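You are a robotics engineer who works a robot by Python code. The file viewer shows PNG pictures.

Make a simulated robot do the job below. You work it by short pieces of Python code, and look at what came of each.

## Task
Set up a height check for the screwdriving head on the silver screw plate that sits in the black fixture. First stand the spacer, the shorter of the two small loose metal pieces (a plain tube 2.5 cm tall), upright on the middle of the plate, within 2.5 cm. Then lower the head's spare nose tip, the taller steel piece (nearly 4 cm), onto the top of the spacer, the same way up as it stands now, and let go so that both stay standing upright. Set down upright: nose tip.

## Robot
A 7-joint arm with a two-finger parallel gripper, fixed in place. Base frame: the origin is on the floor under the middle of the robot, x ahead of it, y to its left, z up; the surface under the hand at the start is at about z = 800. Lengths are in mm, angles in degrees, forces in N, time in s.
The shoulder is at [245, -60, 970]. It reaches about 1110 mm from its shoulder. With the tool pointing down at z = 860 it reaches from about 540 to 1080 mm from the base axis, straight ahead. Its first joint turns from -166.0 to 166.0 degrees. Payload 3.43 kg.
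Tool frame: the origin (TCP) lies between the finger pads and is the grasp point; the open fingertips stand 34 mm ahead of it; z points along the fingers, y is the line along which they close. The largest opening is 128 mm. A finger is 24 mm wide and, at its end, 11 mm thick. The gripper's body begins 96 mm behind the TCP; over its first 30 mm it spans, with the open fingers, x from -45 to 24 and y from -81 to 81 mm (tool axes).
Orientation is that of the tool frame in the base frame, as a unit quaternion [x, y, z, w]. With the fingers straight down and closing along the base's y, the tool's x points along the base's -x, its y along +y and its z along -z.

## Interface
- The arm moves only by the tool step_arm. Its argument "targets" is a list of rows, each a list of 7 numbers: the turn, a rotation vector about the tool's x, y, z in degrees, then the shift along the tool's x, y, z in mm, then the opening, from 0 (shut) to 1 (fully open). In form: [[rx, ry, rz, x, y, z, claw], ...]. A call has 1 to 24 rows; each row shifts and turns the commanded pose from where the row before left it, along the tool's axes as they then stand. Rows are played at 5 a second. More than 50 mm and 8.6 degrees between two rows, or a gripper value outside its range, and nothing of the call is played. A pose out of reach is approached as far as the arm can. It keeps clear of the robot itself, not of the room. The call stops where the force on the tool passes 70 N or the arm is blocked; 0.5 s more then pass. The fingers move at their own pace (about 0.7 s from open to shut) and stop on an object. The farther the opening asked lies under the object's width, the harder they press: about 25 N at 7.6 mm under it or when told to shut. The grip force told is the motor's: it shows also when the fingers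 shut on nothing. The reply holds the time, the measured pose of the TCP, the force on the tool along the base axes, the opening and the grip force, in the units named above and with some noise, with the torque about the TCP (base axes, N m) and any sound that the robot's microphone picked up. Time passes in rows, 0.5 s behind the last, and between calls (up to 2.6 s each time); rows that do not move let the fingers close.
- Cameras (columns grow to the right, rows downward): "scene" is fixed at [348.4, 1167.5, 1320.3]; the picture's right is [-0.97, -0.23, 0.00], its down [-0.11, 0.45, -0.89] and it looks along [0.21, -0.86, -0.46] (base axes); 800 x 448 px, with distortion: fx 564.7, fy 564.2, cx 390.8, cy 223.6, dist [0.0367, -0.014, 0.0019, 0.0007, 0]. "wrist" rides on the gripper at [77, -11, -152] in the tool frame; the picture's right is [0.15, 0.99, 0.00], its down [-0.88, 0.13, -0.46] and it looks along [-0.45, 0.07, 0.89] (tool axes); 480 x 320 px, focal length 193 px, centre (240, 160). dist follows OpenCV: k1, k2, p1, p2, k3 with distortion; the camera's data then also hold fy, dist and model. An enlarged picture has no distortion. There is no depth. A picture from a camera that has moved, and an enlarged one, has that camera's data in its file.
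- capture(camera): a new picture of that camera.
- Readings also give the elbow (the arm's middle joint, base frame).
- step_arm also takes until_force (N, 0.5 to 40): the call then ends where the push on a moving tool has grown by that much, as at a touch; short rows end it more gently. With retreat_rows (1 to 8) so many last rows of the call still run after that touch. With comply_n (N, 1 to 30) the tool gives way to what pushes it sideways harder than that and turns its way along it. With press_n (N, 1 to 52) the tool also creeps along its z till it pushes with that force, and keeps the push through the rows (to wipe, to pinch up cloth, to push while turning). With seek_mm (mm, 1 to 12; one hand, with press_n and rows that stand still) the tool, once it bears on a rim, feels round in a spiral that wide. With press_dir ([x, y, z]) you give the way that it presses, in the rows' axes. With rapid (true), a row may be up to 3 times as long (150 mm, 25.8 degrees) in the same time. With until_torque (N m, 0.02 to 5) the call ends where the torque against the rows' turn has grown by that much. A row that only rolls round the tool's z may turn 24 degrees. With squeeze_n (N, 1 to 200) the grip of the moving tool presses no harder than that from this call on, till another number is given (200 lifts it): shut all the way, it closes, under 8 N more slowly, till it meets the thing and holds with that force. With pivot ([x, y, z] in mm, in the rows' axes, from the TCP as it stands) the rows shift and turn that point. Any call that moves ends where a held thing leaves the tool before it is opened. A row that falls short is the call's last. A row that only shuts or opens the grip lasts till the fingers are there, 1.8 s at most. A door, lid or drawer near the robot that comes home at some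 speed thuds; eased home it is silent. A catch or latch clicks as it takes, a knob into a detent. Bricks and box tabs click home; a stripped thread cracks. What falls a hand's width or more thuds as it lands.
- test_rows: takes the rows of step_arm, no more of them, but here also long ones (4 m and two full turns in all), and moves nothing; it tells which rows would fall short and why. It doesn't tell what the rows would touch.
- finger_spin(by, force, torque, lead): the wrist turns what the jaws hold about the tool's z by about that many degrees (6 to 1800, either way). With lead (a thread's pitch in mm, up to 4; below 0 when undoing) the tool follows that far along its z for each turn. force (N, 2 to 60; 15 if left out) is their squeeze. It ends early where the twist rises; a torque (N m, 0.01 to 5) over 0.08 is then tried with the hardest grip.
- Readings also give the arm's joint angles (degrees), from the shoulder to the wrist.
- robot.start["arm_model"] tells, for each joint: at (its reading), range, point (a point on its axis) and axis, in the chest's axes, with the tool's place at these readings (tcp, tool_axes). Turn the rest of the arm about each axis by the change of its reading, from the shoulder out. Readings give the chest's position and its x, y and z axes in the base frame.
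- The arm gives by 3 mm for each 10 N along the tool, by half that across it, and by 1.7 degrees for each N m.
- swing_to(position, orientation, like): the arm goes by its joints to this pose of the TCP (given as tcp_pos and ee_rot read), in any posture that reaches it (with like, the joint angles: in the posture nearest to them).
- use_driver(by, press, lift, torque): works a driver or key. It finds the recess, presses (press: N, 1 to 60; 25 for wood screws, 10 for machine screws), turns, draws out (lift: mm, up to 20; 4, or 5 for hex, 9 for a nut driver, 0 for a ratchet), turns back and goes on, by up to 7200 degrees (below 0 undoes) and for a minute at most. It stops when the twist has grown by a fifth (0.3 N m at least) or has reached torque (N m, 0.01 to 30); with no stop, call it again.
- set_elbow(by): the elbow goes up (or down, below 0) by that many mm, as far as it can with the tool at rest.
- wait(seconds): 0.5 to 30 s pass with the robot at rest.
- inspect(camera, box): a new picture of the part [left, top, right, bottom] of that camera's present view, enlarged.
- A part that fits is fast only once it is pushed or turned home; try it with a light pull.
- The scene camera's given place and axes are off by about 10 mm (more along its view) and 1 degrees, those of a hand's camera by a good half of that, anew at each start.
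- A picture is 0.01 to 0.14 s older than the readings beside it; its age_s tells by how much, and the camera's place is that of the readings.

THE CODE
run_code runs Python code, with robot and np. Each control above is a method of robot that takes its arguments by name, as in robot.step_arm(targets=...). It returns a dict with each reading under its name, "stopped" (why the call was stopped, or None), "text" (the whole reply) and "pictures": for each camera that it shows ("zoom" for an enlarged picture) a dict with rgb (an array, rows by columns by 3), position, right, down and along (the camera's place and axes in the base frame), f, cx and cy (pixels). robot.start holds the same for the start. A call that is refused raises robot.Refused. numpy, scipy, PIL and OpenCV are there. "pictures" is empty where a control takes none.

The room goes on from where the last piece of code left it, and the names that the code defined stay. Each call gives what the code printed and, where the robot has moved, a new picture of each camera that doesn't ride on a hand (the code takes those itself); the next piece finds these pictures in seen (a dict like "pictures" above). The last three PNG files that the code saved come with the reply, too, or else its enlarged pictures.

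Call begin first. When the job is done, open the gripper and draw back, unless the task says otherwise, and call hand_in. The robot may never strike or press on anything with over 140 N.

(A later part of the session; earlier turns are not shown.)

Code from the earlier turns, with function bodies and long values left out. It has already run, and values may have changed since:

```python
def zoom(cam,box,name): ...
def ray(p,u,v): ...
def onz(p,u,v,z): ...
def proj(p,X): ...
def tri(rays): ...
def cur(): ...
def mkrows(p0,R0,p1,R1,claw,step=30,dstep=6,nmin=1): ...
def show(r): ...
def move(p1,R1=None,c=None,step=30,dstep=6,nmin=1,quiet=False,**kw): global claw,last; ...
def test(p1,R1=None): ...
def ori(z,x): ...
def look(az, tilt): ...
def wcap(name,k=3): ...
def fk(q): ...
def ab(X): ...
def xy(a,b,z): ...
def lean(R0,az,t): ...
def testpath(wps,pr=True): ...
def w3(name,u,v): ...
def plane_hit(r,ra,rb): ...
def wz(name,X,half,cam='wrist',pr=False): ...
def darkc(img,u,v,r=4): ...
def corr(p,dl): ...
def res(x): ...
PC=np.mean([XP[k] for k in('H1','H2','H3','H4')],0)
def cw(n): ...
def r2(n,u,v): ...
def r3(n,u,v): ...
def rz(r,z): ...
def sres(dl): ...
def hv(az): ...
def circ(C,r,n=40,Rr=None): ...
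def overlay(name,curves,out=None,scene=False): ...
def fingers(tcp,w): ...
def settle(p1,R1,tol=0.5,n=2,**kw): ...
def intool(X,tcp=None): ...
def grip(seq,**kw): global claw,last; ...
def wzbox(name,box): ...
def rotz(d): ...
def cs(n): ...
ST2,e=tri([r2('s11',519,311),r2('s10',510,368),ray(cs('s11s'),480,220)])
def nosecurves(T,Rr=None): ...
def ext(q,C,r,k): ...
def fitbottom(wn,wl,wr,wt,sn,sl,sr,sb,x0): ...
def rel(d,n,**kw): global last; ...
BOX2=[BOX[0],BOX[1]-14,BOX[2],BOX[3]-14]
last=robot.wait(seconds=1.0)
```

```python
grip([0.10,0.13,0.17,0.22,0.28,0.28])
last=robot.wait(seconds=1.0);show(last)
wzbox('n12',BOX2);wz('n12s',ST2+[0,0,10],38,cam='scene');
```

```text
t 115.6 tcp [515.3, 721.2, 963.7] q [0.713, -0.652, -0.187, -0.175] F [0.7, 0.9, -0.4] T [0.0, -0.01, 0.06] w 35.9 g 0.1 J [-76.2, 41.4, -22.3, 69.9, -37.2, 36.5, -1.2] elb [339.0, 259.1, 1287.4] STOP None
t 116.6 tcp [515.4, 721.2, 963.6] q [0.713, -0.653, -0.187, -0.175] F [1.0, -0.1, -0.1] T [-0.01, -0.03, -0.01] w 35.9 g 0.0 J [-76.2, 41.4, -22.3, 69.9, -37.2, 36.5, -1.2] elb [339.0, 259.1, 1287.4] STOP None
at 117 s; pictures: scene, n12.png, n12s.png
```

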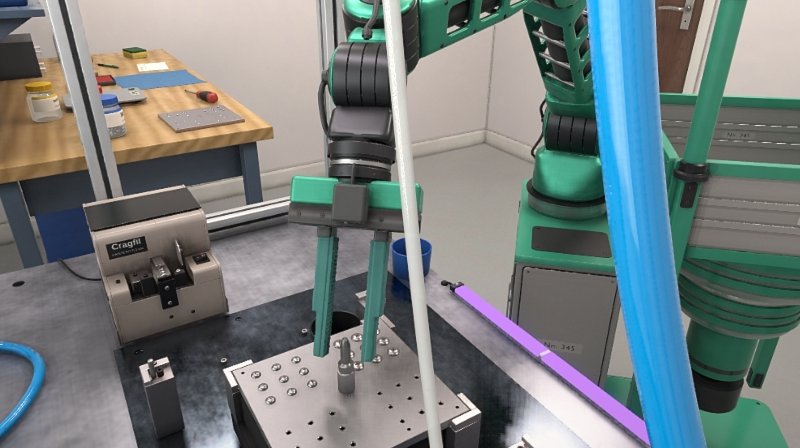

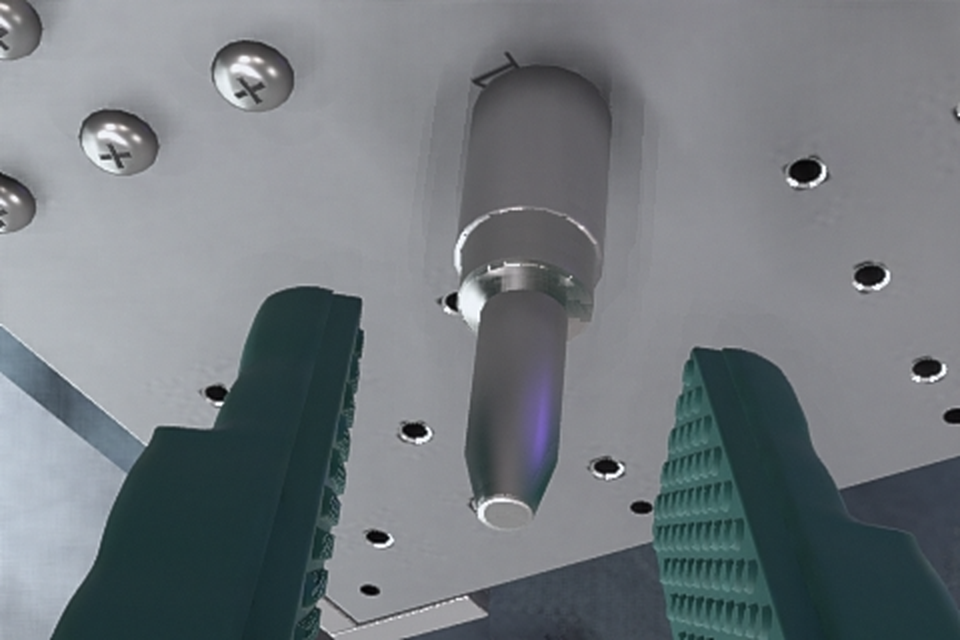

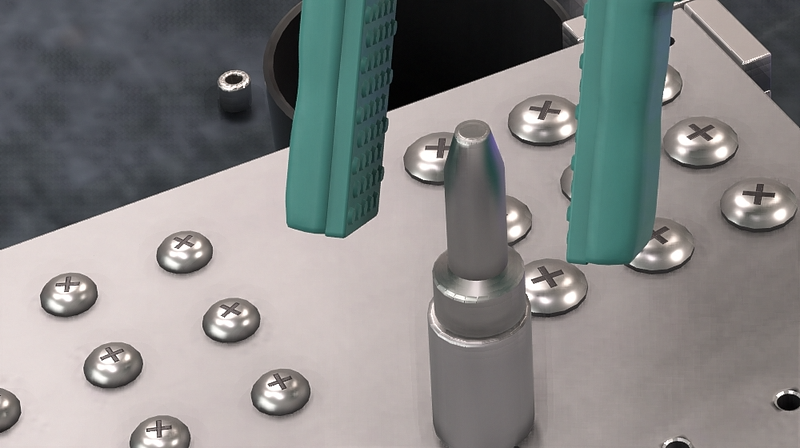

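```python
grip([0.4,0.5,0.5])
rel(np.array([0,0,60])-30*hv(95),8)
grip([1.0,1.0])
wz('f1',ST2+[0,0,10],40)
wps=[([470,560,1070],look(70,20))]
if 'every row' in testpath(wps): move(*wps[0],step=20,dstep=5)
last=robot.wait(seconds=4);show(last)
wz('f2s',ST2+[0,0,10],38,cam='scene');wcap('f3',2)
print('nose top',rz(ray(cs('n12s'),472,130),956.6),'plate centre',PC)
```

```text
t 117.8 tcp [514.4, 720.5, 964.5] q [0.713, -0.653, -0.188, -0.174] F [-0.2, 0.2, 0.3] T [-0.01, -0.04, -0.01] w 64.4 g 0.0 J [-76.1, 41.4, -22.2, 69.9, -37.3, 36.5, -1.1] elb [339.0, 259.1, 1287.4] STOP None
t 119.8 tcp [517.7, 691.1, 1023.8] q [0.713, -0.653, -0.188, -0.174] F [0.1, -0.1, -0.7] T [0.04, 0.01, 0.0] w 64.4 g 0.0 J [-74.8, 35.8, -21.5, 70.8, -39.0, 41.2, -0.5] elb [337.4, 222.5, 1316.4] STOP None
t 121.2 tcp [517.7, 691.3, 1023.3] q [0.712, -0.653, -0.19, -0.174] F [1.2, 0.9, -0.2] T [-0.02, 0.01, 0.03] w 127.7 g 0.1 J [-74.6, 35.8, -21.3, 70.8, -39.1, 41.2, -0.4] elb [338.2, 225.4, 1317.9] STOP None
2 every row is in reach
t 123.4 tcp [470.2, 560.5, 1070.8] q [-0.568, 0.805, 0.098, 0.142] F [-0.3, -0.5, 0.4] T [-0.05, -0.01, 0.01] w 127.7 g 0.0 J [-93.1, 18.8, -31.2, 90.2, -17.4, 51.9, 10.2] elb [258.2, 123.9, 1390.4] STOP None
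t 127.4 tcp [470.2, 560.5, 1070.6] q [-0.568, 0.805, 0.098, 0.141] F [0.0, 0.4, 0.2] T [-0.02, 0.01, 0.0] w 127.7 g 0.0 J [-93.0, 18.8, -31.2, 90.1, -17.4, 52.0, 10.2] elb [258.2, 123.9, 1390.4] STOP None
nose top [514.57 732.41 956.6 ] plate centre [514.78 733.91 893.53]
at 127 s; pictures: scene, f1.png, f2s.png, f3.png
```

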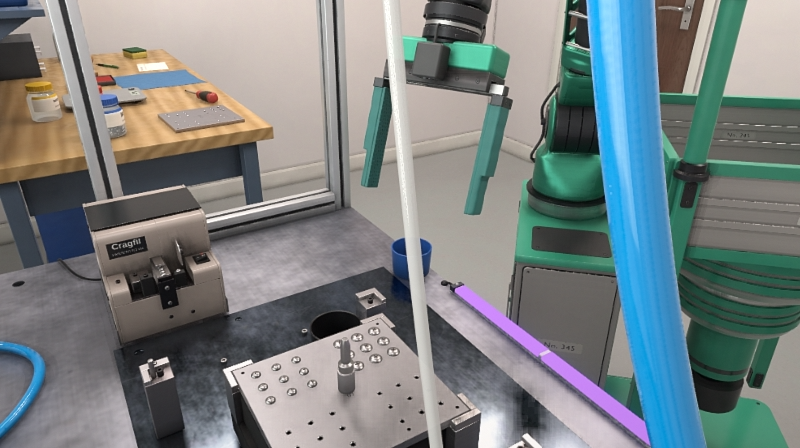

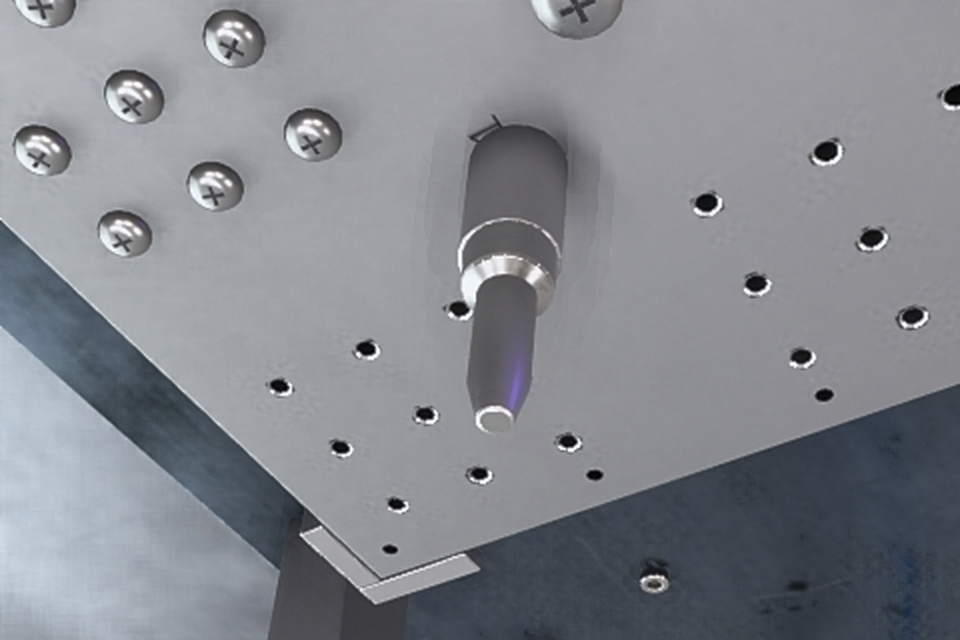

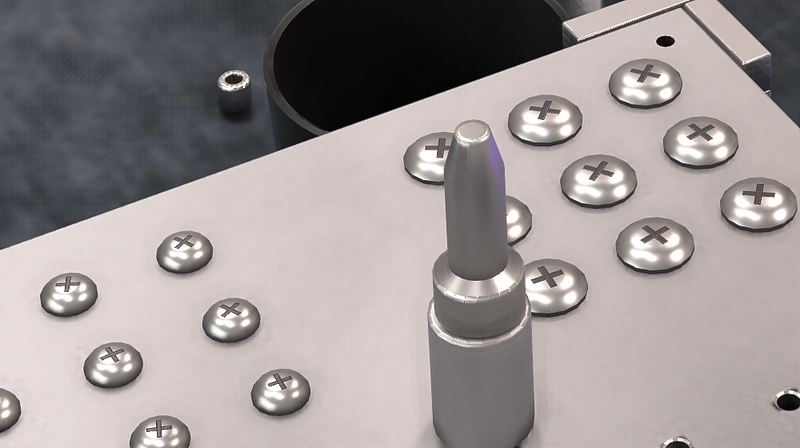

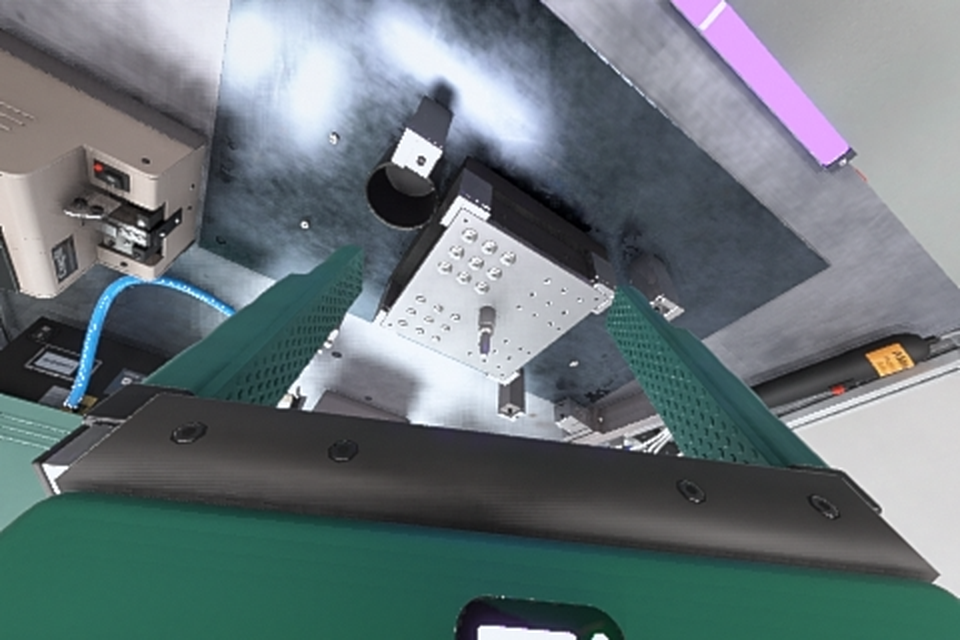

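Request:
hand_in()

```text
Handed in.
```

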